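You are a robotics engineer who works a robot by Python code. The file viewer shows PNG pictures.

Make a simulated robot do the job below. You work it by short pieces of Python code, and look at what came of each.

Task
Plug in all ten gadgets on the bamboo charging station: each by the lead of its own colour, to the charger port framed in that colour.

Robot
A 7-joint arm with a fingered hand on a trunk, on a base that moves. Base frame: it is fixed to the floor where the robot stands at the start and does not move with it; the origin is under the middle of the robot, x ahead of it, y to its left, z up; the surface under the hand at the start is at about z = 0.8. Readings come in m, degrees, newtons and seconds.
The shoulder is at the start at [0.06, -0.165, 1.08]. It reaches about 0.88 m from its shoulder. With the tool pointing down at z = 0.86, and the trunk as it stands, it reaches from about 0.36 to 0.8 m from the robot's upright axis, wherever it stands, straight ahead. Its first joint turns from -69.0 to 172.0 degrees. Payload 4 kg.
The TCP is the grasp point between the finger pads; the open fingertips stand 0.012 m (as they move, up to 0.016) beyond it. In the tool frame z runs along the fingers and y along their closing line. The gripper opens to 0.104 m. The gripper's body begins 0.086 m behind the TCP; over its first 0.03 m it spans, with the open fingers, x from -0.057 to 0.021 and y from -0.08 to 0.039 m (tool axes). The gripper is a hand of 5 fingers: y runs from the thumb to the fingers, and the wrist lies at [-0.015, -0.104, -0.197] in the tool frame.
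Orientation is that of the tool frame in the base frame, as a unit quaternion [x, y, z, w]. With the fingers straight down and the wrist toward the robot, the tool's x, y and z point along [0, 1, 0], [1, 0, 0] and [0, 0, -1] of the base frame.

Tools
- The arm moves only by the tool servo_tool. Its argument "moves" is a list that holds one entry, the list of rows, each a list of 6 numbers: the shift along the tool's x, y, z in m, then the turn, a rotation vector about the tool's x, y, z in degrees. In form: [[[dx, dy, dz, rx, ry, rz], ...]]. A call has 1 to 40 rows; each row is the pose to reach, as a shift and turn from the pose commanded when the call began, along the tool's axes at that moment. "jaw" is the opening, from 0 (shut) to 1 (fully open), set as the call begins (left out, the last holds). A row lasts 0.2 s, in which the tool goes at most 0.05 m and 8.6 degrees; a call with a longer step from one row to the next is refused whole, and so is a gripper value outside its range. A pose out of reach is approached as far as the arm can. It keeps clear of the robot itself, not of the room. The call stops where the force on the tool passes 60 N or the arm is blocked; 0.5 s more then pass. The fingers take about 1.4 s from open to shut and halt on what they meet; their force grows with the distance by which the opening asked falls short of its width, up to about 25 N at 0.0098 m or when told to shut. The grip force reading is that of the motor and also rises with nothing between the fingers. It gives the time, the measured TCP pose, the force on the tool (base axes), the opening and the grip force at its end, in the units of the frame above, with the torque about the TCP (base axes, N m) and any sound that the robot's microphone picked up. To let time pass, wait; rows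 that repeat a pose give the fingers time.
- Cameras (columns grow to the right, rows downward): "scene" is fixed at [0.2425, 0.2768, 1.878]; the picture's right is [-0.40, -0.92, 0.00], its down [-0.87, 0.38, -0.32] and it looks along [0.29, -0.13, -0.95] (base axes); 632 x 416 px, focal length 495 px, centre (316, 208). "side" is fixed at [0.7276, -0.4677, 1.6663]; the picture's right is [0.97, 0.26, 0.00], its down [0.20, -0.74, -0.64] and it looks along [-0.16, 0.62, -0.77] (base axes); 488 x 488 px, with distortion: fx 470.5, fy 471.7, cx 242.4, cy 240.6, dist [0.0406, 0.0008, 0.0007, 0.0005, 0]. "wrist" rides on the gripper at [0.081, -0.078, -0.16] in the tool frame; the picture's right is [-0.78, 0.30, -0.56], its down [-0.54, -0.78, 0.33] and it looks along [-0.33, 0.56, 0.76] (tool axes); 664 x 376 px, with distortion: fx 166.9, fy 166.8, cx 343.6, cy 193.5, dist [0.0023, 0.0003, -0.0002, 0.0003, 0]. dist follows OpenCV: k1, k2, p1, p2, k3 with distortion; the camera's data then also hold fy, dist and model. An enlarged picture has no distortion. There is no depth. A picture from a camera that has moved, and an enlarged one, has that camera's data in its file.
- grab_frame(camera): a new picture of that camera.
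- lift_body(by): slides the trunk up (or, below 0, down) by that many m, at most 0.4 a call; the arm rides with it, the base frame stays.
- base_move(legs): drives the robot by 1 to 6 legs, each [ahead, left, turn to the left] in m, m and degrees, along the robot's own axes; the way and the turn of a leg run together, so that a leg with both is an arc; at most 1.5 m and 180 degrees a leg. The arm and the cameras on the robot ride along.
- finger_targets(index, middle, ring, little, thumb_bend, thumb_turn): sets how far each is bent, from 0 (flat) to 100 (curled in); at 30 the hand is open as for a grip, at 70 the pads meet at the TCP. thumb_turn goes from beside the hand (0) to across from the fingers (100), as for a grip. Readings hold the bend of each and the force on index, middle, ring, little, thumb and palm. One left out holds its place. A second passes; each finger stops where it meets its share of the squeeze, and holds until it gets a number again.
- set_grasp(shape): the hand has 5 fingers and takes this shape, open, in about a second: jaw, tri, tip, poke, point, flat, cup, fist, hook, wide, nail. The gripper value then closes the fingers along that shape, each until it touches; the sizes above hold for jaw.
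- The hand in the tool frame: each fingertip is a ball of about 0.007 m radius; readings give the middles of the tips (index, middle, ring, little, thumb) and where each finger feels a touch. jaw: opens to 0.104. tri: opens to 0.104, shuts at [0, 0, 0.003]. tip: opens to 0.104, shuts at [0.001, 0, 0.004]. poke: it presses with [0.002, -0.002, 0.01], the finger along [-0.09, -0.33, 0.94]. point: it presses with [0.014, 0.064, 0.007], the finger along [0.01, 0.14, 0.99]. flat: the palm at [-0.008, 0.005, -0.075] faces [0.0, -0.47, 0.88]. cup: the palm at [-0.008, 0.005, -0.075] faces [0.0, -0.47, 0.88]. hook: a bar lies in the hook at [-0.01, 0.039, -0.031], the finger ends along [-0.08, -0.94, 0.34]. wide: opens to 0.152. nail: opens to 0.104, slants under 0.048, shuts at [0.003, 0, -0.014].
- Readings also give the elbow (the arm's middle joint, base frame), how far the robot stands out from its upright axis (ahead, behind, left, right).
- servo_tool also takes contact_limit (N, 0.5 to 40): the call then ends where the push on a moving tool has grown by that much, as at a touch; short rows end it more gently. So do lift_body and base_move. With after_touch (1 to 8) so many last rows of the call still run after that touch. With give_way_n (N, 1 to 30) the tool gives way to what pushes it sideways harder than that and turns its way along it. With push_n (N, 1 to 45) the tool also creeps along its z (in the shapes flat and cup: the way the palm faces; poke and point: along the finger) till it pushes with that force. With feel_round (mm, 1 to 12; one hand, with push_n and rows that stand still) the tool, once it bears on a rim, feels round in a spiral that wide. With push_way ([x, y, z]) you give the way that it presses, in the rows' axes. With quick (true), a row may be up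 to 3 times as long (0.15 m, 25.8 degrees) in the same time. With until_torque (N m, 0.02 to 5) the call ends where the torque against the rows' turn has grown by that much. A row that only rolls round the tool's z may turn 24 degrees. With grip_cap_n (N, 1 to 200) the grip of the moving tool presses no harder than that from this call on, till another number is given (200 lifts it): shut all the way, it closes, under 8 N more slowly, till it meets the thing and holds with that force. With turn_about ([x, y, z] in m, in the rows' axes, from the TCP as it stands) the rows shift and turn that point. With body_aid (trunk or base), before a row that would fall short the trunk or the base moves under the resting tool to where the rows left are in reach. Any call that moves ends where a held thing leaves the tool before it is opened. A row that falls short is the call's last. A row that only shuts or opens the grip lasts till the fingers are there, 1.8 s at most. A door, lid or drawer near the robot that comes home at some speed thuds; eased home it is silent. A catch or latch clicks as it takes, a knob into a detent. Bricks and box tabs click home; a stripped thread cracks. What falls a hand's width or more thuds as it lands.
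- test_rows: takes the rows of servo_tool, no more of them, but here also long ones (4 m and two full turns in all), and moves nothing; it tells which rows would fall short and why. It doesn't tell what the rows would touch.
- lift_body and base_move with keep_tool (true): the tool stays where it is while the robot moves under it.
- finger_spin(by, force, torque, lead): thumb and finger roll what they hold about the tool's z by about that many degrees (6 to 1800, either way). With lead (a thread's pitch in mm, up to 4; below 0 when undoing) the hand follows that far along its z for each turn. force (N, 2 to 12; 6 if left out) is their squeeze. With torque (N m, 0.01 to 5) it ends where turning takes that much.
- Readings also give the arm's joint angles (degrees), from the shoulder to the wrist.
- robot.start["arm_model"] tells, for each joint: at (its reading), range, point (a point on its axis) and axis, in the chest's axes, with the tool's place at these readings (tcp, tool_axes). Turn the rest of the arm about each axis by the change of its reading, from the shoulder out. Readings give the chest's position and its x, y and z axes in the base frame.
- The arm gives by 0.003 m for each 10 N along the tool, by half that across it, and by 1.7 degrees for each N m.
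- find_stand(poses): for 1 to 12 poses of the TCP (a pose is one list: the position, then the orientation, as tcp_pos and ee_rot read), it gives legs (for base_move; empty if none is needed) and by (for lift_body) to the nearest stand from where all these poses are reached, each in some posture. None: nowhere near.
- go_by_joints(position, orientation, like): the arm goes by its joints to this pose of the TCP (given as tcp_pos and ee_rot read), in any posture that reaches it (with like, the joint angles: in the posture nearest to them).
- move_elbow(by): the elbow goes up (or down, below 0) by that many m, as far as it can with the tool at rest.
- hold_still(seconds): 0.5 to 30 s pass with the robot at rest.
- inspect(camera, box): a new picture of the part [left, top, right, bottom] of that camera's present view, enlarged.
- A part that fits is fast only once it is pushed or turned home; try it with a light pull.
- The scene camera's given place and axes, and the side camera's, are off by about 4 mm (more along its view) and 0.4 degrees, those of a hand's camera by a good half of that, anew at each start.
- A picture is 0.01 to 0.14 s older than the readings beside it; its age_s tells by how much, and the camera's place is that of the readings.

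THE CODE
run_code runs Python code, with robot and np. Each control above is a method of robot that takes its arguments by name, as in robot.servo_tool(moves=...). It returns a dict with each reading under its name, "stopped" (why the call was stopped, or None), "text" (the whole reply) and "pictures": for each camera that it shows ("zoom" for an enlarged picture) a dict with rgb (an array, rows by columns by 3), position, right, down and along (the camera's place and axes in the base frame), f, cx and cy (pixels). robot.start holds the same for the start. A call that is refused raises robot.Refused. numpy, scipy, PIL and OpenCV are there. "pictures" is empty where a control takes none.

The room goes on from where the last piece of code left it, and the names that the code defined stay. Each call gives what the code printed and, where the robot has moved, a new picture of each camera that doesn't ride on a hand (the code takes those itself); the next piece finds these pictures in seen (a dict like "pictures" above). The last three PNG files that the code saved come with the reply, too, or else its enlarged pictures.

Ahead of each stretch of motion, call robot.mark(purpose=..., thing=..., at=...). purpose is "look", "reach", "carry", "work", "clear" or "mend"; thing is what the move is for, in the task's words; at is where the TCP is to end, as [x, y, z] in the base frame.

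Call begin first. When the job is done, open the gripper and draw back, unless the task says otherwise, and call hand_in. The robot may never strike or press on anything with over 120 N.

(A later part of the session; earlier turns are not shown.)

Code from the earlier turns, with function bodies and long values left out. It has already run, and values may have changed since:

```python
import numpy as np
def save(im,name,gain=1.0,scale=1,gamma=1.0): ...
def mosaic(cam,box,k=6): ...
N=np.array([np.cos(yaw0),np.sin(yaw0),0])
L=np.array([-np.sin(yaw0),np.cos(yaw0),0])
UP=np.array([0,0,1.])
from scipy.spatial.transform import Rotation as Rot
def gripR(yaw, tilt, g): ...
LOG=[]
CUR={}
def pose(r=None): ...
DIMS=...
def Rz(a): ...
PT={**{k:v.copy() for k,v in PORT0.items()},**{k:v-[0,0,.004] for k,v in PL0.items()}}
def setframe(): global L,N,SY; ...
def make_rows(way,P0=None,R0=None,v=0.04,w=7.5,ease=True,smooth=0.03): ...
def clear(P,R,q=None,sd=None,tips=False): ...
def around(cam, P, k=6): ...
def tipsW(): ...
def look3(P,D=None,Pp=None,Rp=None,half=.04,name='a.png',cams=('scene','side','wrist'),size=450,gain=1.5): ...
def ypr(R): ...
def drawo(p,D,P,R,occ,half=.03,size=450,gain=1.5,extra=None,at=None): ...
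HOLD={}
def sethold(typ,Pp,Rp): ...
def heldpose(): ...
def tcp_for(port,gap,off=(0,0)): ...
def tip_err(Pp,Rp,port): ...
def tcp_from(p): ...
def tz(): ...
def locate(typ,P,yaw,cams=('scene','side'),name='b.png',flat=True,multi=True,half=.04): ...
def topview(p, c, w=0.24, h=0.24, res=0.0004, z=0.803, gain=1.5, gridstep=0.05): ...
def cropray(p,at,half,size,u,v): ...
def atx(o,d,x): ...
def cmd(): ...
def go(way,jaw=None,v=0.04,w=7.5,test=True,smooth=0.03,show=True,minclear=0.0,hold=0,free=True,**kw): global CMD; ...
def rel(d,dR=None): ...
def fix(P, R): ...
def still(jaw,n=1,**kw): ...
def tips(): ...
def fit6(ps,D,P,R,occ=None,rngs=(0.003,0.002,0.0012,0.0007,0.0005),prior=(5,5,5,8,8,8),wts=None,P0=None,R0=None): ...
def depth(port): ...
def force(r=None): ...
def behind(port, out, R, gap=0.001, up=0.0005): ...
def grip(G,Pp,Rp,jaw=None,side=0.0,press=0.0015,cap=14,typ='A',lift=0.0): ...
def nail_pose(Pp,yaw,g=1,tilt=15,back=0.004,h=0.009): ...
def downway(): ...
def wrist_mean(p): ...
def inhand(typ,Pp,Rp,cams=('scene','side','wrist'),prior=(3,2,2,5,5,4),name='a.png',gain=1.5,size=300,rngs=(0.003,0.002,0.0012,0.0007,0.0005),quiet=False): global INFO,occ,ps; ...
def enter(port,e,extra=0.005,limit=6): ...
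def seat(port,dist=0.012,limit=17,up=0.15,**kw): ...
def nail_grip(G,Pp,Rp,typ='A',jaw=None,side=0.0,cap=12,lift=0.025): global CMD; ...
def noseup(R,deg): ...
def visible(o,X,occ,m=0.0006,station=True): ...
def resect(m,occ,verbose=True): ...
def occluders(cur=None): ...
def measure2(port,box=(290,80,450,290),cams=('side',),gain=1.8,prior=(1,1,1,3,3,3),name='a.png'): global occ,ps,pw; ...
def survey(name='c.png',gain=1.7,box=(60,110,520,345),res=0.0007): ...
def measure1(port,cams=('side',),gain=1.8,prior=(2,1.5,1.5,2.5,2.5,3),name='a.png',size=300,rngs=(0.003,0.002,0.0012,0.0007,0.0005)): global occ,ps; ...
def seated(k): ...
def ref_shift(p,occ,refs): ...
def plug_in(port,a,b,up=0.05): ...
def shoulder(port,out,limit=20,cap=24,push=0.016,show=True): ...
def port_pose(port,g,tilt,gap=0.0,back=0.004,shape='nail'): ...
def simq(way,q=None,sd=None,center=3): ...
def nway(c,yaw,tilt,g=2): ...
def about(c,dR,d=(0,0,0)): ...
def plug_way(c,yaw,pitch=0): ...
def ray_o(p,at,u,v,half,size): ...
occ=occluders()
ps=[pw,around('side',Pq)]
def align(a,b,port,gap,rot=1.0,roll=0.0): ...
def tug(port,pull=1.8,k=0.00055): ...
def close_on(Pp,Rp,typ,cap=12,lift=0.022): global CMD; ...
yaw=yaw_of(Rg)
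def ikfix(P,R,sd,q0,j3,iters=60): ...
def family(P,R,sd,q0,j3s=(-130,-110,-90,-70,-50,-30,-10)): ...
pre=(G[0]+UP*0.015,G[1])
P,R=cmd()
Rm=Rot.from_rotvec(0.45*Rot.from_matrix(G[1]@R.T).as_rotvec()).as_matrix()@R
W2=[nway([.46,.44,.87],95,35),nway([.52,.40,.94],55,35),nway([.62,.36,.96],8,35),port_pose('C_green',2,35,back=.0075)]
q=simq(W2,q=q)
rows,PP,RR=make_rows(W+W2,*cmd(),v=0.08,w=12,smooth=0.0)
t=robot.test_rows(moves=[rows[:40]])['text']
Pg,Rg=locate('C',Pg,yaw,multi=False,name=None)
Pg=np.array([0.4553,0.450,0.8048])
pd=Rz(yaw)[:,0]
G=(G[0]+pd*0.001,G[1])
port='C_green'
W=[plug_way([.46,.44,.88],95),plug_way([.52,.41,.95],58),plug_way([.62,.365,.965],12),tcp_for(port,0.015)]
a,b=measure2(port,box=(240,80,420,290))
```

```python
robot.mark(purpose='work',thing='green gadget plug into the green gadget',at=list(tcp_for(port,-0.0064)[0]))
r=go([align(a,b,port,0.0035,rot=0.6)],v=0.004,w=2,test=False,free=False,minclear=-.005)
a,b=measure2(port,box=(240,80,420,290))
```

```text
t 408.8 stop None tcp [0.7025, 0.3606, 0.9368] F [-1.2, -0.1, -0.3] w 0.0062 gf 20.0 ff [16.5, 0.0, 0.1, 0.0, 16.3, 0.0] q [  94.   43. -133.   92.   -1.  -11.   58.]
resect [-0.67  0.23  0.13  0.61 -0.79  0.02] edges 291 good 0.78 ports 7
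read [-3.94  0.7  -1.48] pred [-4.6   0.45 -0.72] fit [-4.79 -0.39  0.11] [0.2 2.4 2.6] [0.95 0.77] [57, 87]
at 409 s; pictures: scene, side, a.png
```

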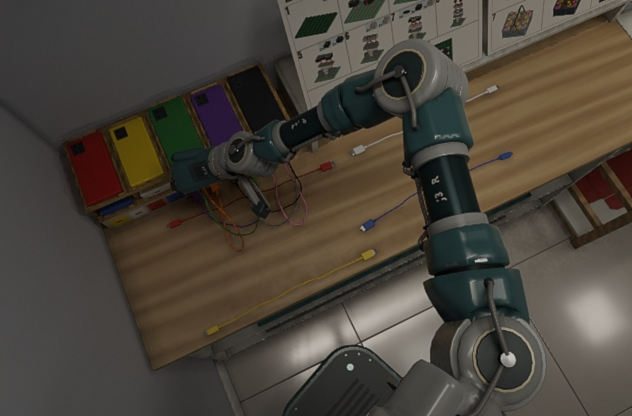

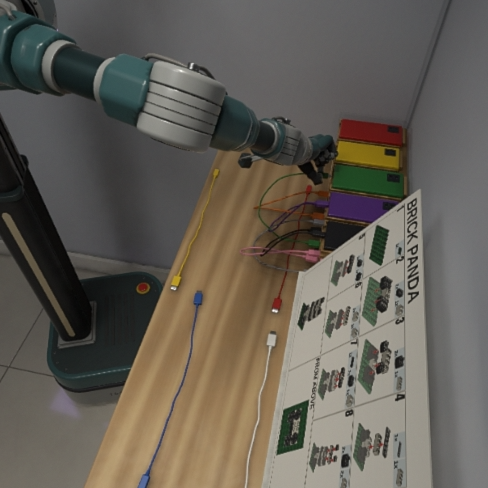

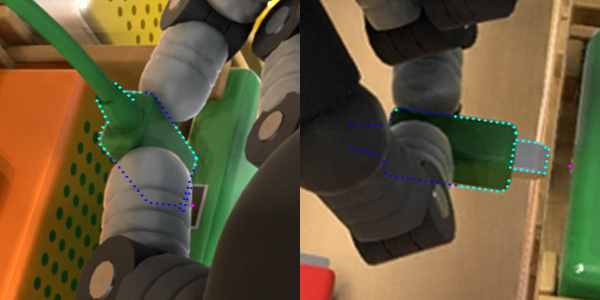

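```python
e=tip_err(a,b,port); e[1]+=0.4; sethold('C',a,b)
d=enter(port,e,extra=0.0045,limit=5); ok='snap' in str(CUR.get('heard')); tips()
if not ok and d[0]>1.4:
    ok=seat(port,dist=0.0105,limit=12,jaw=0,grip_cap_n=200,up=0.05)
print(ok,CUR['finger forces'])
look3(PT[port]-N*.012,half=.025,size=400,cams=('side','wrist'),gain=1.8)
```

```text
t 410.4 stop None tcp [0.7082, 0.3606, 0.9375] F [-4.4, -0.3, 0.3] w 0.0063 gf 20.2 ff [17.0, 0.0, 0.0, 0.0, 17.2, 0.0] q [  94.   42. -133.   90.   -1.   -9.   58.]
   depth [ 0.91 -0.59  0.81] F [-4.4 -0.1  0.3]
   tips [0.0056, 0.01, -0.0127] [0.0029, -0.013, -0.0146] touch [[0.0017, 0.0052, -0.0107], [0.0017, -0.0081, -0.0105]]
False [17.0, 0.0, 0.0, 0.0, 17.2, 0.0]
at 410 s; pictures: scene, side, a.png
```

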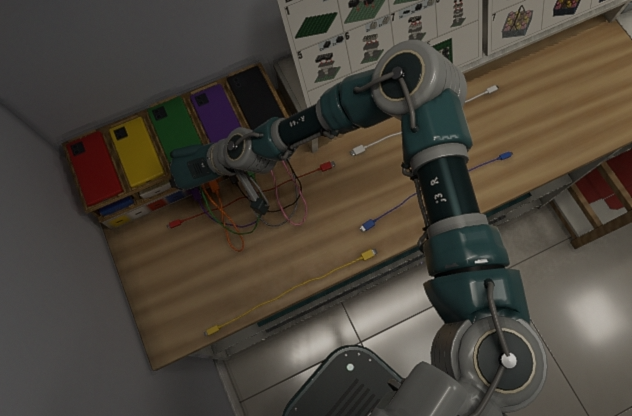

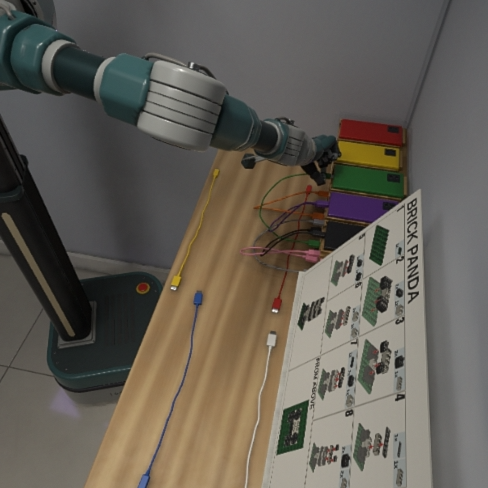

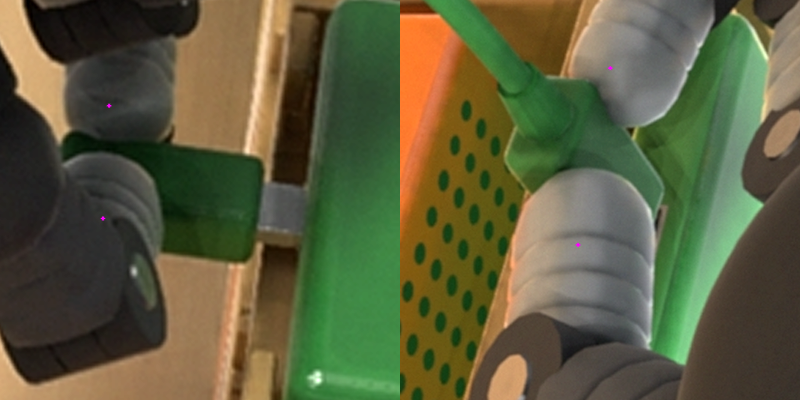

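```python
H0=dict(HOLD); a,b=measure2(port,box=(240,80,420,290)); print(CUR['torque'])
save(np.hstack([drawo(p,DIMS['C'],a,b,occ,half=.014,size=450,gain=1.8,at=PT[port]-N*.004,extra=[PT[port]+L*s*0.005+UP*t*0.002 for s in(-1,1) for t in(-1,1)]) for p in ps+[around('scene',PT[port])]]),'b.png')
```

```text
resect [-0.94  0.95 -0.67  1.48  0.3  -0.39] edges 289 good 0.83 ports 7
read [ 0.91 -0.59  0.81] pred [ 1.27 -1.14  1.06] fit [ 2.22 -0.97  0.68] [-0.4  3.5  1.9] [0.91 0.76] [56, 72]
[0.0, -0.02, -0.02]
at 410 s; pictures: a.png, b.png
```

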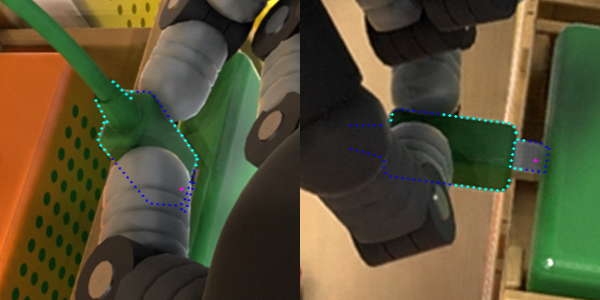

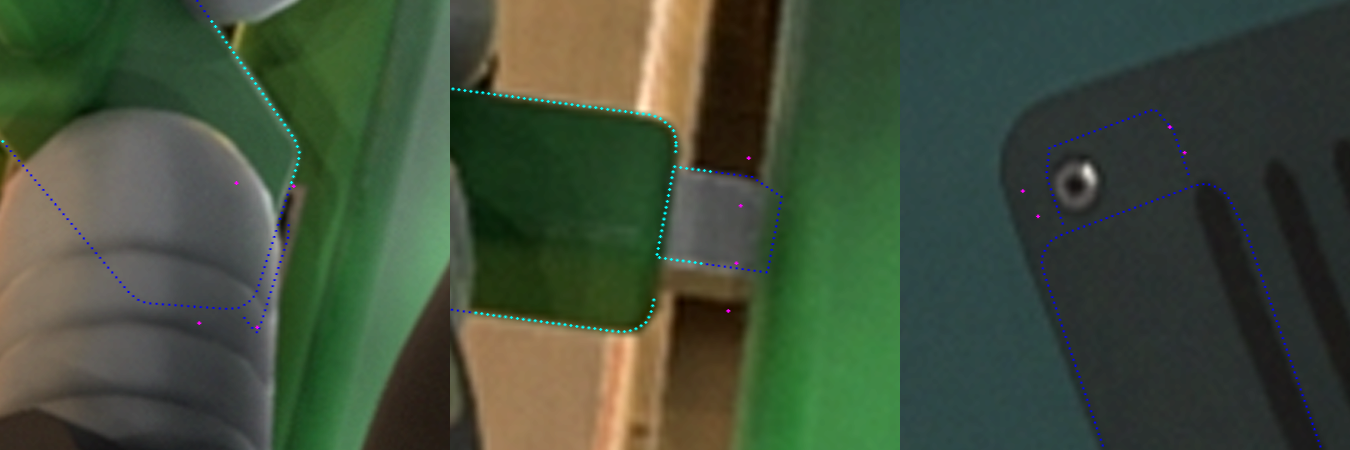

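```python
sethold('C',a,b)
r=go([rel(-N*0.001+L*0.001-UP*0.0006),rel(N*0.002+L*0.0011-UP*0.0007)],v=0.0012,smooth=0,contact_limit=6,test=False,minclear=-0.01,free=False); print(depth(port),force())
look3(PT[port]-N*.006,half=.014,size=400,cams=('side',),gain=1.8)
```

```text
t 411.8 stop None tcp [0.7095, 0.3614, 0.9358] F [-6.9, -2.0, 1.2] w 0.0065 gf 19.9 ff [17.1, 0.1, 0.0, 0.0, 18.8, 0.0] q [  93.   42. -133.   89.   -1.   -9.   58.]
[ 3.55 -0.25 -1.06] [-7.  -1.7  1.2]
at 412 s; pictures: scene, side, a.png
```

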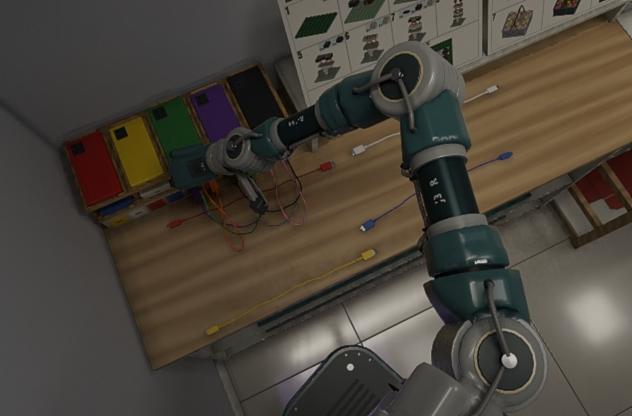

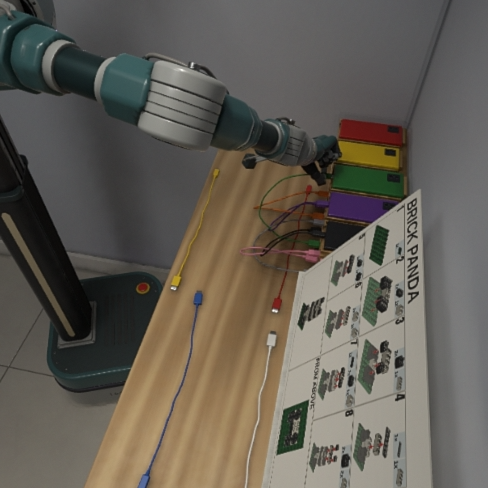

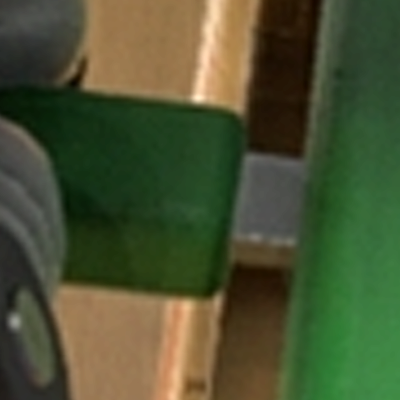

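```python
ok=seat(port,dist=0.008,limit=9,jaw=0,grip_cap_n=200,up=0.05); print(ok)
look3(PT[port]-N*.012,half=.025,size=400,cams=('side',),gain=1.8)
```

```text
t 413.8 stop None tcp [0.7144, 0.3627, 0.937] F [-11.6, 1.6, 1.0] w 0.0067 gf 25.4 ff [22.5, 0.0, 0.1, 0.0, 23.0, 0.0] q [  93.   41. -133.   87.   -1.   -7.   58.]
   depth [8.54 0.95 0.08] F [-11.5   2.1   1. ]
   tips [0.0042, 0.0103, -0.0143] [0.0071, -0.0126, -0.0154] touch [[0.0029, 0.0052, -0.0083], [0.0053, -0.0085, -0.0093]]
False
at 414 s; pictures: scene, side, a.png
```

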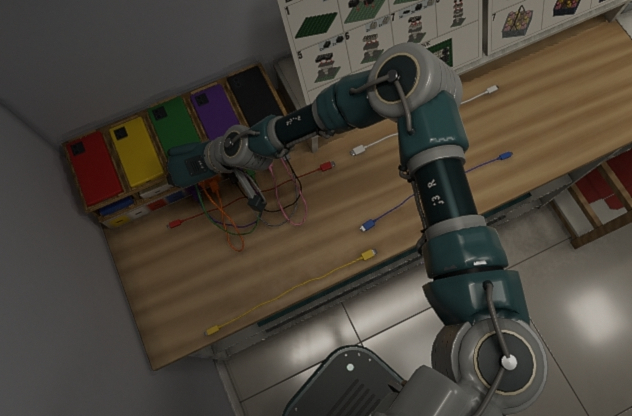

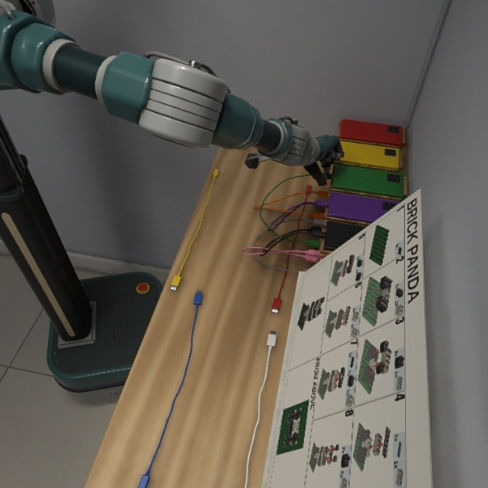

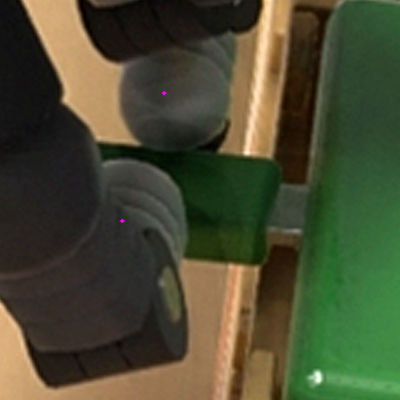

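```python
ok=shoulder(port,out=0.0015,show=False); print(ok)
look3(PT[port]-N*.016,half=.028,size=400,cams=('side','wrist'),gain=1.8)
```

```text
t 416.6 stop None tcp [0.7144, 0.3623, 0.9378] F [-0.7, 0.4, 0.7] w 0.0178 gf 0.0 ff [0.0, 0.1, 0.0, 0.0, 0.0, 0.1] q [  94.   42. -133.   89.   -1.   -9.   58.]
t 417.9 stop None tcp [0.6956, 0.3584, 0.9319] F [0.0, 0.1, 0.7] w 0.0176 gf 0.1 ff [0.1, 0.0, 0.1, 0.0, 0.1, 0.0] q [  93.   43. -132.   92.   -1.  -12.   57.]
t 419.7 stop stopped in row 1: the held thing left the tool; the commanded pose is now the measured one tcp [0.6955, 0.3586, 0.9323] F [-0.6, -0.1, 0.2] w 0.0 gf 9.5 ff [0.1, 0.0, 0.1, 0.0, 0.1, 0.0] q [  93.   43. -133.   92.   -1.  -12.   57.]
   tips [0.005, 0.0054, -0.0133] [0.0019, -0.0071, -0.0143] touch None
t 422.6 stop None tcp [0.7129, 0.359, 0.9354] F [-1.3, 0.7, 1.3] w 0.0 gf 23.9 ff [0.0, 0.0, 0.1, 0.0, 0.1, 0.0] q [  93.   42. -132.   89.   -1.   -9.   57.]
   F [-1.3  0.8  1.3]
   tips [0.0039, 0.0028, -0.0144] [0.0016, -0.0058, -0.0149] touch None
False
at 423 s; pictures: scene, side, a.png
```

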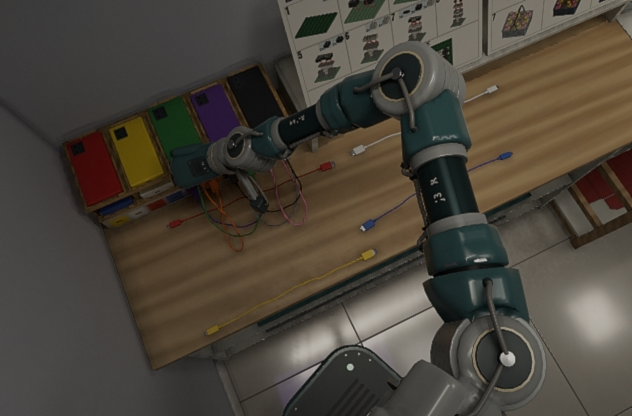

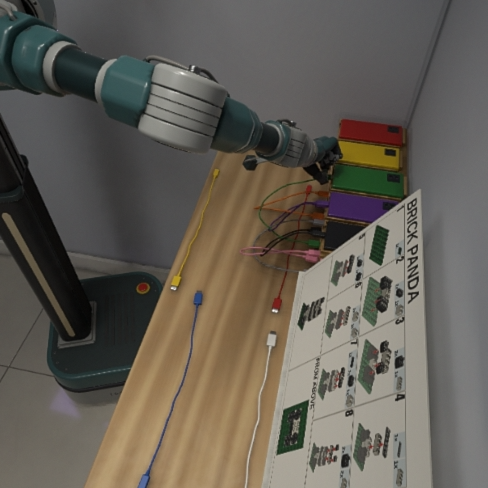

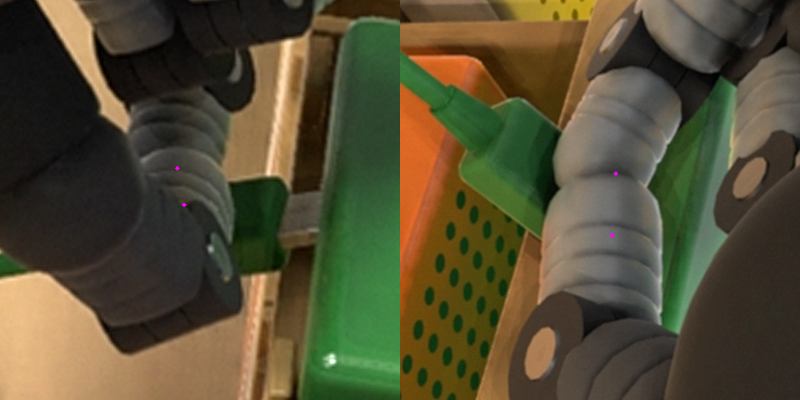

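```python
occ=occluders(); D=DIMS['C']; pw,x=resect(mosaic('wrist',[240,80,420,290],6),occ); ps=[pw,around('side',PT[port]-N*.02)]
res=[]
for pit in (15,25,35):
  for yw in (-8,2,12):
    Rq=Rz(yw)@Rot.from_euler('y',-pit,degrees=True).as_matrix(); Pq=PT[port]+N*0.003-Rq[:,0]*0.0195
    a,b,info=fit6(ps,D,Pq,Rq,occ,rngs=(0.003,0.002,0.0012,0.0007,0.0005),prior=(3,3,3,12,12,12)); res.append((info['good'].mean(),a,b)); print(pit,yw,tip_err(a,b,port),ypr(b),info['good'],info['n'])
s,a,b=max(res,key=lambda z:z[0])
save(np.hstack([drawo(p,D,a,b,occ,half=.035,size=520,gain=1.8) for p in ps]),'a.png')
Pv,Rv=tcp_from(pw); print((np.array(CUR['fingertips'])[[0,4]]@Rv.T+Pv-a)@b*1e3, Pv-pose()[0])
```

```text
resect [ 0.68  0.64 -1.23  0.11 -0.24 -0.64] edges 289 good 0.83 ports 6
15 -8 [ 2.51 -1.67 -1.8 ] [-5.2  7.7  8.2] [0.25 0.61] [59, 44]
15 2 [ 2.32  0.31 -0.24] [-4.4 25.8  2.9] [0.61 0.77] [69, 43]
15 12 [ 2.27 -2.75  4.35] [ 2.2 28.8 -9.2] [0.23 0.77] [57, 52]
25 -8 [ 2.3   0.14 -0.06] [-5.1 26.5  3.4] [0.61 0.72] [71, 43]
25 2 [ 2.26 -0.    0.06] [-5.4 26.8  3.5] [0.69 0.76] [70, 42]
25 12 [ 1.59 -2.17  1.96] [-3.  43.2 18. ] [0.14 0.54] [79, 56]
35 -8 [ 2.24 -0.17  0.29] [-6.3 27.9  4.2] [0.59 0.76] [70, 42]
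35 2 [ 0.25 -4.96  5.78] [-23.6  53.5  24.6] [0.27 0.46] [70, 59]
35 12 [ 1.72 -2.2   1.88] [ 5.8 38.3 10.4] [0.15 0.44] [75, 63]
[[ 0.4512  0.3306 12.7024]
 [ 3.4287 -8.07   12.9544]] [-0.0005  0.0004 -0.0005]
at 423 s; pictures: a.png
```

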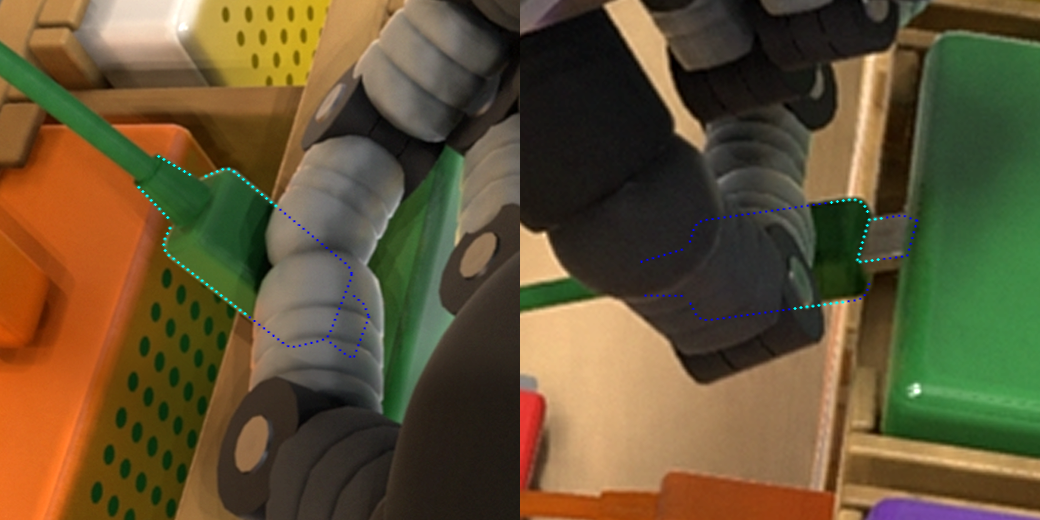

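```python
Pq,Rq=a.copy(),b.copy()
robot.mark(purpose='mend',thing='green gadget plug that sagged in its port',at=list(Pq))
r=go([rel(UP*0.004-N*0.001)],v=0.003,test=False,minclear=-0.015,free=False)
Rl=Rz(-3)@Rot.from_euler('y',-26,degrees=True).as_matrix()@Rot.from_euler('x',2,degrees=True).as_matrix()
Rg=Rl@gripR(0,30,2); TC=np.array([.0027,-.0003,-.0148])
def gp(v): return (Pq+Rl@np.array(v)-Rg@TC,Rg)
print(clear(*gp([-.0075,0,.003]))[:2])
r=go([fix(*gp([-.0075,0,.016]))],v=0.006,w=4,jaw=0.18,minclear=-0.015,free=False)
occ=occluders(); pw,x=resect(mosaic('wrist',[270,80,450,290],6),occ); ps=[pw,around('side',PT[port]-N*.02)]
a,b,info=fit6(ps,D,Pq,Rq,occ,rngs=(0.003,0.002,0.0012,0.0007,0.0005),prior=(3,3,3,10,10,10)); print(tip_err(a,b,port),ypr(b),info['good'],info['n'])
save(np.hstack([drawo(p,D,a,b,occ,half=.035,size=520,gain=1.8) for p in ps]),'a.png')
Pv,Rv=tcp_from(pw); print((np.array(CUR['fingertips'])[[0,4]]@Rv.T+Pv-a)@b*1e3, Pv-pose()[0])
```

```text
t 423.8 stop None tcp [0.7112, 0.3579, 0.9399] F [0.4, 1.2, 0.3] w 0.0 gf 24.0 ff [0.1, 0.1, 0.0, 0.1, 0.0, 0.0] q [  94.   42. -133.   90.   -0.   -9.   57.]
[(0.012558434696718973, 'station', 'mid'), (0.1231069006780178, 'table', 'cam')]
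t 425.7 stop None tcp [0.7059, 0.3613, 0.9369] F [-0.9, 0.1, 1.0] w 0.0181 gf 0.0 ff [0.0, 0.1, 0.1, 0.1, 0.0, 0.0] q [  81.   43. -123.   98.  -19.  -40.   53.]
resect [-0.83  0.94 -0.19  1.57  0.66 -0.17] edges 182 good 0.93 ports 7
[ 1.96 -0.53  0.28] [-6.9 23.  -0.7] [0.8  0.92] [80, 90]
[[ -9.8597  17.1151  12.3974]
 [ -7.7176 -17.931   11.2254]] [0.0008 0.0012 0.0005]
at 426 s; pictures: scene, side, a.png
```

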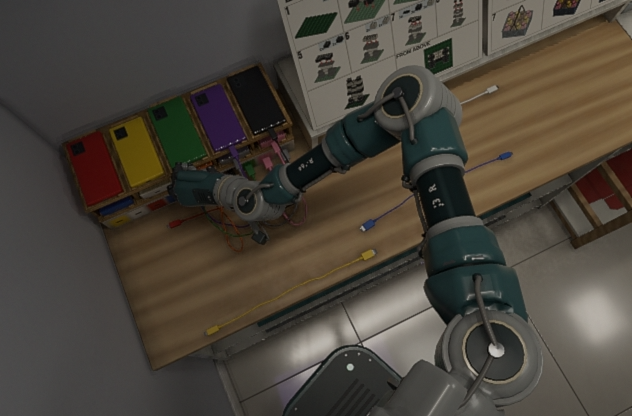

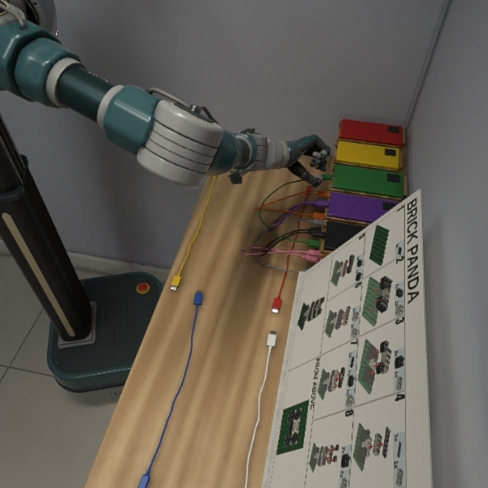

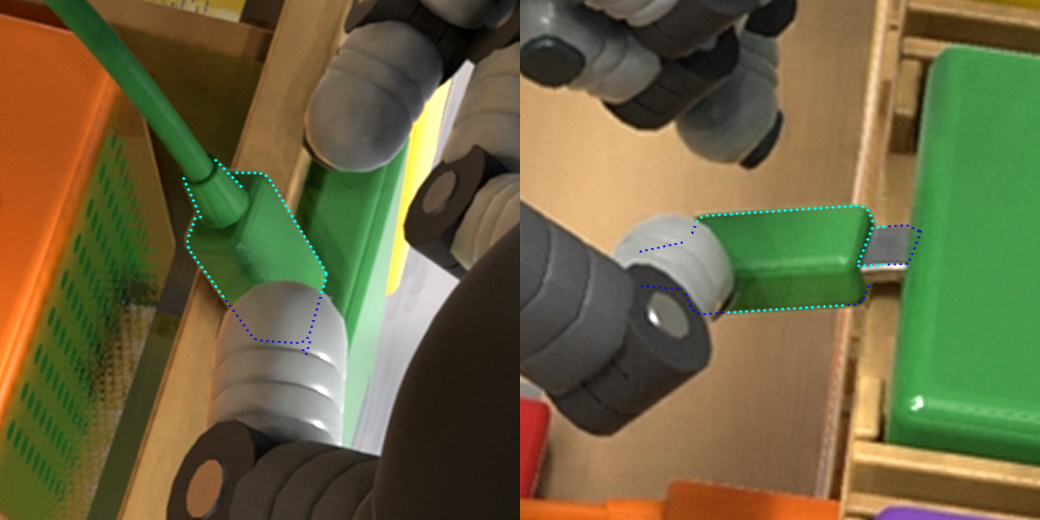

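```python
Pq,Rq=a.copy(),b.copy(); c=tipsW()[[0,4]].mean(0)
r=go([about(c,Rz(-2.5),Rq@[0.0018,0.0005,-0.0098])],v=0.004,w=2,test=False,minclear=-0.015,free=False)
occ=occluders(); pw,x=resect(mosaic('wrist',[270,80,450,290],6),occ); ps=[pw,around('side',PT[port]-N*.02)]
a,b,info=fit6(ps,D,Pq,Rq,occ,rngs=(0.002,0.0012,0.0007,0.0005),prior=(1,1,1,3,3,3)); print(tip_err(a,b,port),ypr(b),info['good'],info['n'])
save(np.hstack([drawo(p,D,a,b,occ,half=.035,size=450,gain=1.8) for p in ps]),'a.png')
Pv,Rv=tcp_from(pw); print((np.array(CUR['fingertips'])[[0,4]]@Rv.T+Pv-a)@b*1e3, Pv-pose()[0])
```

```text
t 427.0 stop None tcp [0.7125, 0.3625, 0.9296] F [0.9, -0.4, 0.2] w 0.0181 gf 0.0 ff [0.0, 0.0, 0.1, 0.0, 0.1, 0.1] q [  80.   42. -124.   96.  -18.  -42.   54.]
resect [-0.45 -0.31 -0.34  1.23  0.75  0.45] edges 196 good 0.96 ports 7
[ 2.01 -0.12 -0.06] [-6.  22.3 -0.7] [0.93 0.91] [68, 95]
[[ -6.3547  18.3546   2.352 ]
 [ -6.1328 -16.7737   1.9736]] [ 0.0003 -0.0002 -0.0002]
at 427 s; pictures: scene, side, a.png
```

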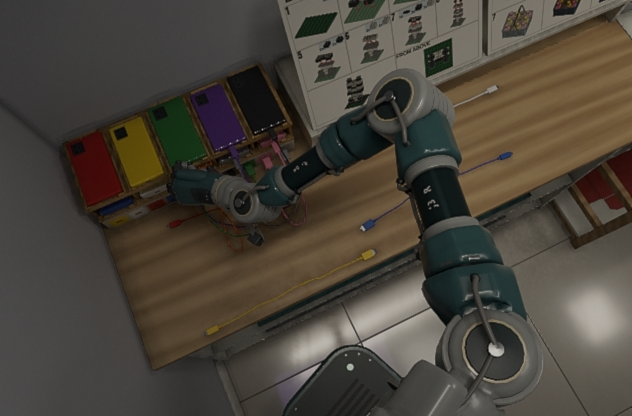

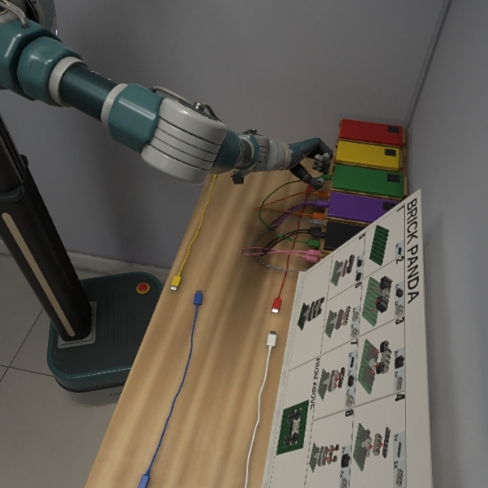

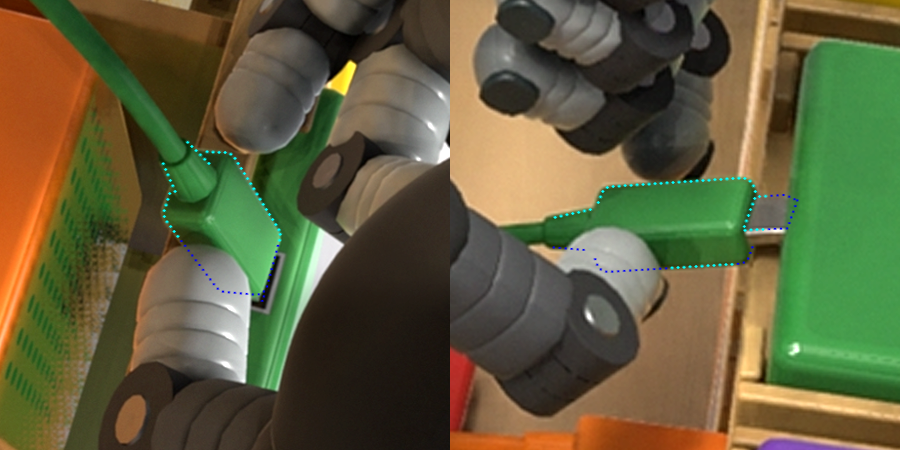

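```python
r=still(0,grip_cap_n=16); tips(); print(force())
HOLD.update(typ='C',p=Rv.T@(a-Pv),R=Rv.T@b)
a,b=measure2(port,box=(270,80,450,290),prior=(1.5,1.5,1.5,5,5,5),name='b.png'); print((tipsW()[[0,4]]-a)@b*1e3)
```

```text
t 428.4 stop None tcp [0.7129, 0.3608, 0.9297] F [0.0, -0.7, 2.4] w 0.0088 gf 16.1 ff [12.1, 0.0, 0.0, 0.0, 12.8, 0.0] q [  80.   42. -124.   96.  -18.  -42.   54.]
   tips [0.0052, 0.0112, -0.0131] [0.003, -0.0124, -0.0157] touch [[0.0026, 0.0062, -0.0098], [0.0009, -0.0062, -0.0106]]
[ 0.2 -0.3  0.3]
resect [-0.46 -0.36 -0.32  1.21  0.63  0.47] edges 194 good 0.92 ports 7
read [ 2.08 -1.58  0.25] pred [ 1.79 -0.27  0.49] fit [ 1.66  0.6  -0.1 ] [-5.4 20.8 -2.5] [0.88 0.94] [51, 81]
[[ -6.4009  10.6586   0.6587]
 [ -6.0473 -13.136    2.1598]]
at 428 s; pictures: scene, side, b.png
```

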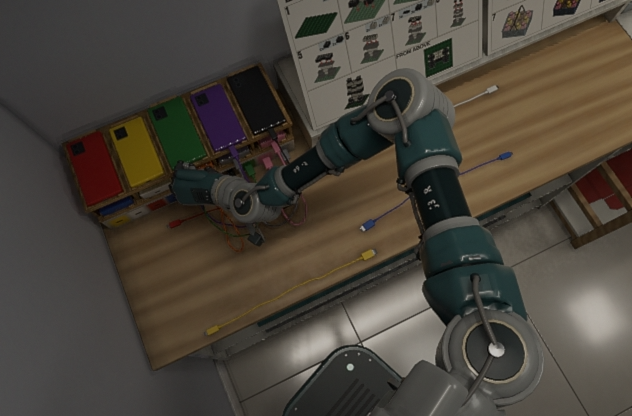

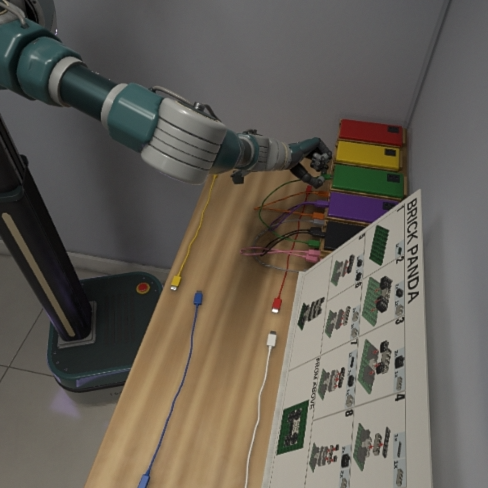

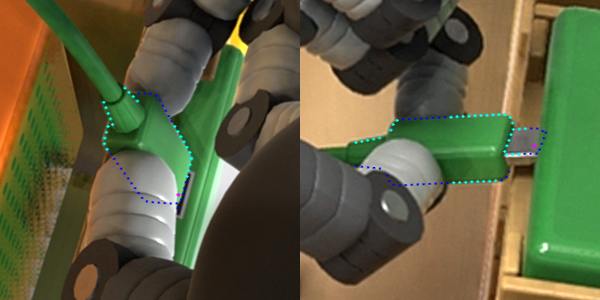

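```python
Pa_,Ra_=align(a,b,port,0.002,rot=1.05); P,R=cmd()
r=go([(P-N*0.003+UP*0.001,R),(Pa_,Ra_)],v=0.005,w=4,test=False,smooth=0,free=False,minclear=-.01,jaw=0,grip_cap_n=24)
a,b=measure2(port,box=(240,80,420,290),prior=(1.5,1.5,1.5,4,4,4),name='b.png'); print((tipsW()[[0,4]]-a)@b*1e3); tips()
```

```text
t 430.6 stop None tcp [0.7037, 0.36, 0.9326] F [0.4, -0.6, 0.4] w 0.0066 gf 24.2 ff [20.1, 0.1, 0.0, 0.0, 20.2, 0.0] q [  90.   44. -129.   91.   -3.  -11.   56.]
resect [-0.04  0.38 -1.19 -1.12 -0.59 -0.67] edges 288 good 0.77 ports 7
read [-3.29 -0.03 -2.38] pred [-2.28 -0.19 -0.99] fit [-1.23  0.85 -0.29] [3.4 2.1 0. ] [0.89 0.95] [46, 93]
[[ -6.9384  11.274    0.7166]
 [ -6.9442 -13.3557   2.4228]]
   tips [0.0037, 0.011, -0.0124] [0.0013, -0.0134, -0.0153] touch [[0.0007, 0.0058, -0.0088], [0.0007, -0.0068, -0.0093]]
at 431 s; pictures: scene, side, b.png
```

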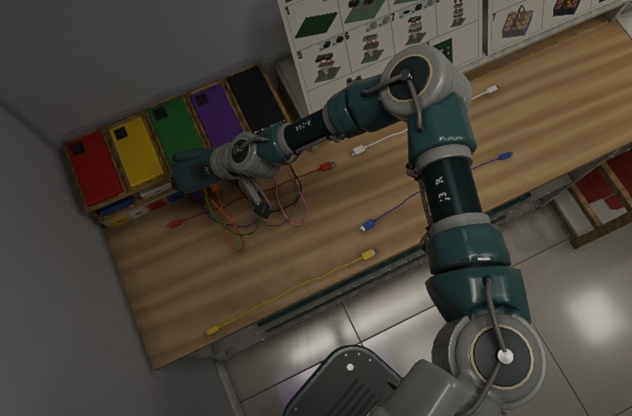

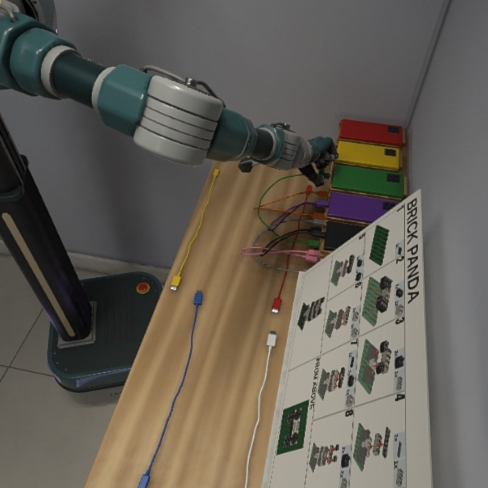

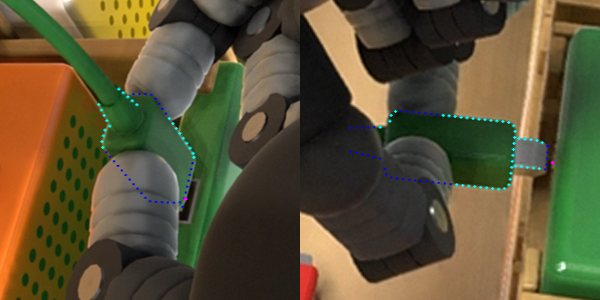

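```python
robot.mark(purpose='work',thing='green gadget plug into the green gadget',at=list(tcp_for(port,-0.0075)[0]))
e=tip_err(a,b,port); sethold('C',a,b)
d=enter(port,e,extra=0.0058,limit=5); ok='snap' in str(CUR.get('heard')); tips()
look3(PT[port]-N*.006,half=.014,size=400,cams=('side',),gain=1.8,name='b.png')
if not ok and d[0]>2.4:
    ok=seat(port,dist=0.0095,limit=12,jaw=0,grip_cap_n=200,up=0.05)
print(ok,CUR['finger forces'])
look3(PT[port]-N*.012,half=.025,size=400,cams=('side','wrist'),gain=1.8)
```

```text
t 432.8 stop None tcp [0.7088, 0.3596, 0.9338] F [-3.6, -0.5, 0.1] w 0.007 gf 23.9 ff [21.7, 0.0, 0.0, 0.1, 21.6, 0.0] q [  90.   44. -129.   90.   -2.  -10.   56.]
   depth [3.85 0.28 0.91] F [-3.6 -0.4  0.1]
   tips [0.0041, 0.01, -0.014] [0.0041, -0.0131, -0.0151] touch [[0.0026, 0.0069, -0.0105], [0.0019, -0.0065, -0.0119]]
t 434.8 stop None tcp [0.7105, 0.3601, 0.9339] F [-15.3, -0.3, 1.3] w 0.0078 gf 24.7 ff [24.3, 0.0, 0.0, 0.0, 24.0, 0.0] q [  90.   43. -129.   88.   -2.   -8.   56.]
   depth [5.6  0.82 0.95] F [-15.3   0.3   1.3]
   tips [0.0041, 0.01, -0.014] [0.0061, -0.013, -0.0148] touch [[0.0032, 0.0057, -0.0113], [0.0042, -0.0074, -0.0108]]
False [24.3, 0.0, 0.0, 0.0, 24.0, 0.0]
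at 435 s; pictures: scene, side, b.png, a.png
```

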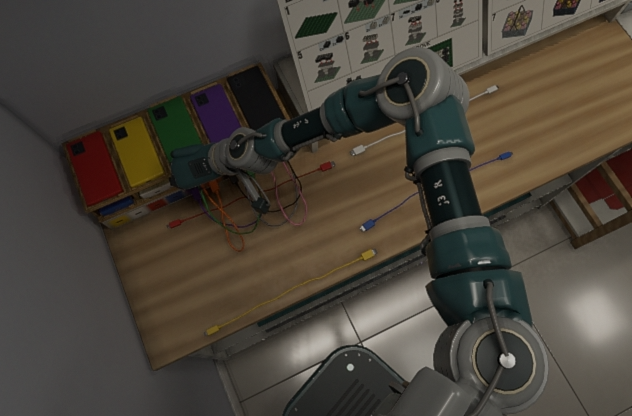

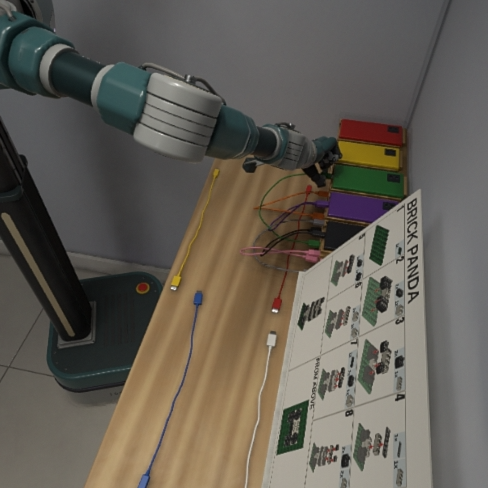

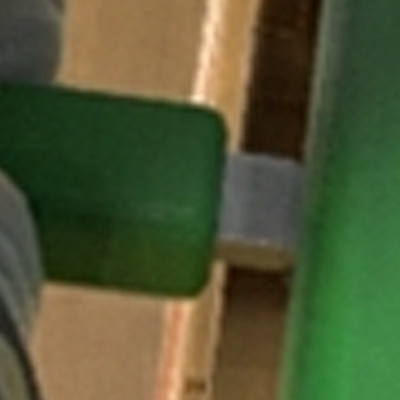

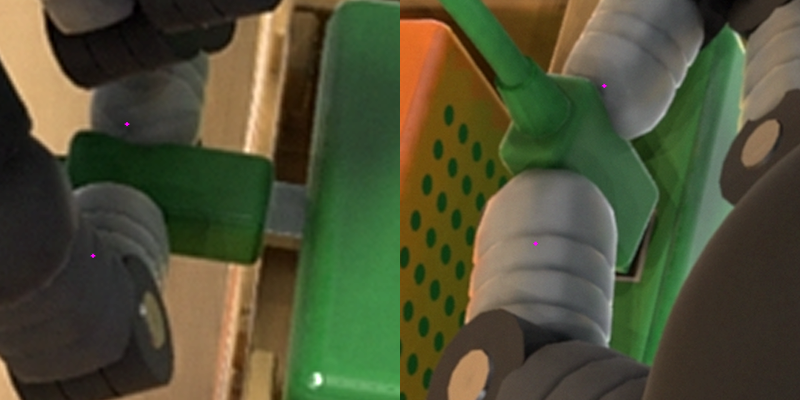

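```python
ok=seat(port,dist=0.0055,limit=9,up=0.05); print(ok)
look3(PT[port]-N*.012,half=.025,size=400,cams=('side','wrist'),gain=1.8)
```

```text
t 436.2 stop None tcp [0.7165, 0.3611, 0.9329] F [-15.6, 0.8, -1.1] w 0.0077 gf 25.2 ff [24.8, 0.0, 0.0, 0.0, 24.2, 0.0] q [  90.   43. -129.   86.   -2.   -7.   56.]
   depth [11.66  1.58 -0.08] F [-15.6   1.4  -1.1]
   tips [0.0041, 0.01, -0.014] [0.007, -0.0127, -0.0153] touch [[0.003, 0.0052, -0.0113], [0.0043, -0.0078, -0.0103]]
False
at 436 s; pictures: scene, side, a.png
```

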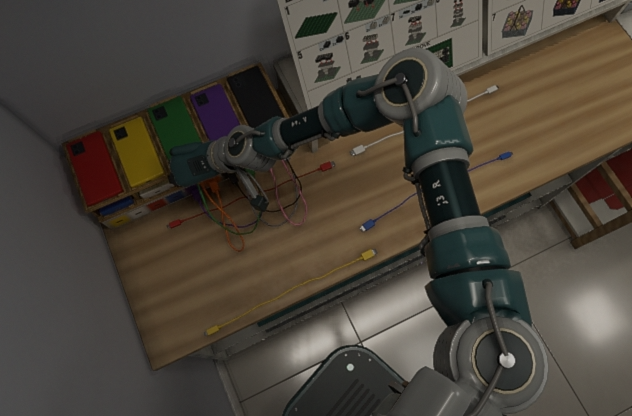

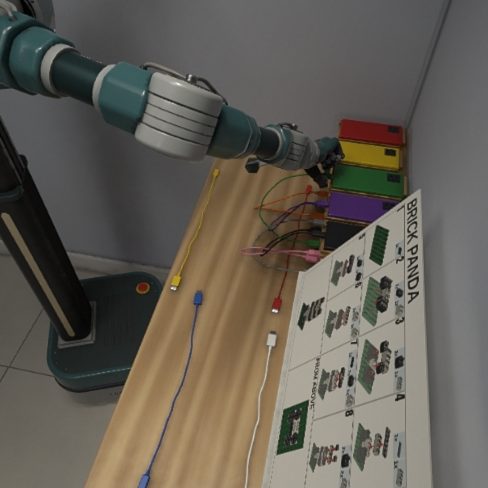

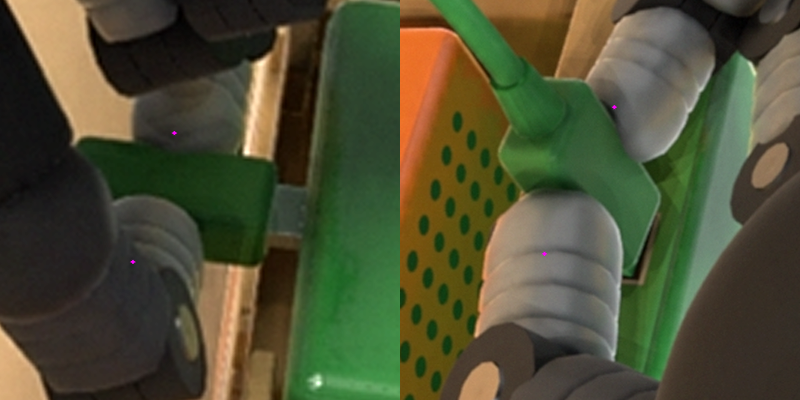

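```python
idx=[i for i,l in enumerate(LOG) if 'snap' in str(l.get('heard'))]
for i in idx:
    for l in LOG[i-3:i+1]:
        print(l['time'],l['tcp_pos'],force(l),'w',l['width'],'ff',l['finger forces'][0],'STOP' if l['stopped'] else '',l.get('heard') or '')
    print()
H0=dict(HOLD); occ=occluders(); pw,x=resect(mosaic('wrist',[240,80,420,290],6),occ); ps=[pw,around('side',PT[port]-N*.02)]
a,b,info=fit6(ps,D,PT[port]-N*.0153,Rz(SY),occ,rngs=(0.002,0.0012,0.0007,0.0005),prior=(2,2,2,5,5,5)); print(tip_err(a,b,port),ypr(b),info['good'],info['n'])
Pv,Rv=tcp_from(pw); print((np.array(CUR['fingertips'])[[0,4]]@Rv.T+Pv-a)@b*1e3, Pv-pose()[0],CUR['torque'])
save(np.hstack([drawo(p,D,a,b,occ,half=.018,size=500,gain=1.8,at=PT[port]-N*.008,extra=[PT[port]+N*.0012+L*s*0.005+UP*t*0.002 for s in(-1,1) for t in(-1,1)]) for p in ps]),'a.png')
```

```text
33.0 [0.6887, 0.1618, 0.8342] [ 0.2 -0.5 -0.3] w 0.0168 ff 8.5  
34.3 [0.6961, 0.16, 0.8342] [-0.  -0.1 -0.7] w 0.0168 ff 8.5  
36.5 [0.7031, 0.1616, 0.8353] [-2.6 -0.1 -0.3] w 0.0155 ff 22.5 STOP 
38.7 [0.7073, 0.1608, 0.8342] [-10.8  -0.4   2.2] w 0.0157 ff 23.1  snap

83.2 [0.7047, 0.2025, 0.8351] [0.  0.1 0.1] w 0.0236 ff 0.0  
84.6 [0.6838, 0.2048, 0.8305] [-0.3  0.3 -0.1] w 0.0236 ff 0.0  
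86.4 [0.6835, 0.2044, 0.8304] [-0.3 -0.1  0.1] w 0.0018 ff 5.4  
89.7 [0.6889, 0.2029, 0.8315] [-9.5 -1.6  1.1] w 0.0017 ff 17.3 STOP snap

118.4 [0.6857, 0.2911, 0.8151] [ 0.4 -0.3 -0.3] w 0.0102 ff 11.3  
119.7 [0.6934, 0.2908, 0.8186] [-1.9  0.7  0.6] w 0.0102 ff 11.5  
121.1 [0.6989, 0.2896, 0.8176] [-3.9 -1.6 -0.4] w 0.0101 ff 12.0  
123.3 [0.7089, 0.2904, 0.818] [-12.   -0.4  -0.2] w 0.0095 ff 22.7  snap

150.4 [0.688, 0.3785, 0.8169] [0.1 0.7 0.1] w 0.0104 ff 11.6  
151.3 [0.6872, 0.3793, 0.8179] [0.1 0.3 0.2] w 0.0101 ff 11.3  
153.2 [0.6934, 0.3808, 0.8179] [-0.1 -0.6  0.8] w 0.0098 ff 22.8 STOP 
155.5 [0.7017, 0.3793, 0.8188] [-10.9  -4.2   0. ] w 0.0103 ff 24.8  snap

182.3 [0.6812, 0.2458, 0.835] [-0.1  0.3  0.8] w 0.0141 ff 3.4  
183.3 [0.69, 0.2462, 0.836] [-0.5 -0.7 -0.1] w 0.0141 ff 3.3  
185.3 [0.6964, 0.2464, 0.835] [-3.1  0.4  0.5] w 0.0153 ff 7.7  
187.5 [0.7037, 0.2466, 0.8351] [-9.9  0.4  2.8] w 0.0131 ff 24.0  snap

209.4 [0.6906, 0.2655, 0.8656] [-0.2 -0.5 -0.5] w 0.007 ff 9.0  
210.7 [0.7015, 0.2671, 0.8694] [0.1 0.2 0. ] w 0.007 ff 9.0  
212.9 [0.7082, 0.2671, 0.8694] [-2.5  0.1 -0.6] w 0.0071 ff 19.1 STOP 
214.8 [0.7133, 0.2673, 0.87] [-9.1 -1.2 -2. ] w 0.007 ff 21.3  snap

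242.0 [0.7277, 0.181, 0.8799] [-0.4 -0.2 -0.2] w 0.018 ff 0.0  
243.4 [0.7034, 0.1797, 0.8771] [0.4 0.3 0. ] w 0.018 ff 0.1  
245.2 [0.7029, 0.18, 0.8773] [-0.5 -0.   0.1] w 0.0 ff 20.2  
248.4 [0.7059, 0.1812, 0.8745] [-6.6 -0.4  0.7] w 0.0 ff 22.6 STOP snap

266.5 [0.7104, 0.1803, 0.9374] [ 0.7 -0.1 -0.2] w 0.0065 ff 9.4  
268.5 [0.7179, 0.1812, 0.9372] [-5.   0.2  1.3] w 0.0068 ff 18.5  
270.4 [0.7208, 0.1812, 0.9375] [-11.5   0.9   1.1] w 0.0075 ff 22.9  
271.6 [0.7252, 0.1806, 0.9388] [-11.2  -0.7  -0.7] w 0.0073 ff 23.2  snap

305.1 [0.7246, 0.2702, 0.9392] [-0.7 -0.1 -0.3] w 0.0184 ff 0.0  
306.7 [0.6984, 0.2703, 0.935] [-0.  -0.6 -0.1] w 0.0183 ff 0.0  
308.5 [0.6979, 0.27, 0.9347] [-0.7 -0.1 -0.1] w 0.0002 ff 10.5  
311.8 [0.7001, 0.2724, 0.9331] [-8.6 -0.9  0.5] w 0.0002 ff 12.2 STOP snap

313.3 [0.6971, 0.2673, 0.9339] [-1.9 -4.2  2. ] w 0.0002 ff 0.0  pop
315.4 [0.6963, 0.2684, 0.9354] [-1.  -0.3 -0.2] w 0.0171 ff 0.0  
317.0 [0.6184, 0.2484, 0.9991] [-0.2  0.   0.6] w 0.0171 ff 0.1  
324.4 [0.713, 0.2653, 0.9533] [-0.6 -0.2 -0.4] w 0.0202 ff 0.1  snap

354.8 [0.6931, 0.3332, 0.8171] [-0.8  1.   0.5] w 0.0088 ff 19.0 STOP 
355.9 [0.6917, 0.3346, 0.8165] [-0.1  1.   0.3] w 0.0093 ff 11.4  
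358.0 [0.6977, 0.3337, 0.8191] [0.6 0.5 1.4] w 0.0094 ff 22.8 STOP 
360.3 [0.7041, 0.335, 0.8204] [-12.5  -1.1   1.9] w 0.0097 ff 26.3  snap

382.5 [0.6906, 0.357, 0.8819] [-0.8  0.5  0.7] w 0.0066 ff 9.9  
383.8 [0.7028, 0.36, 0.8831] [ 0.1 -0.3 -0.2] w 0.0066 ff 9.8  
386.4 [0.708, 0.3608, 0.8833] [-1.6 -0.8  0.2] w 0.0064 ff 19.9 STOP 
388.5 [0.714, 0.3595, 0.8844] [-8.8 -0.7  0.3] w 0.0072 ff 24.7  snap

resect [-0.66  0.13 -1.64 -0.67  0.93  0.28] edges 284 good 0.78 ports 7
[ 3.75 -1.06  0.66] [-2.9  7.   3.1] [0.83 0.8 ] [65, 41]
[[ -0.2563  10.8167   2.85  ]
 [ -1.433  -12.0533   1.8651]] [0.0011 0.0004 0.0009] [-0.05, -0.16, -0.04]
at 436 s; pictures: a.png
```

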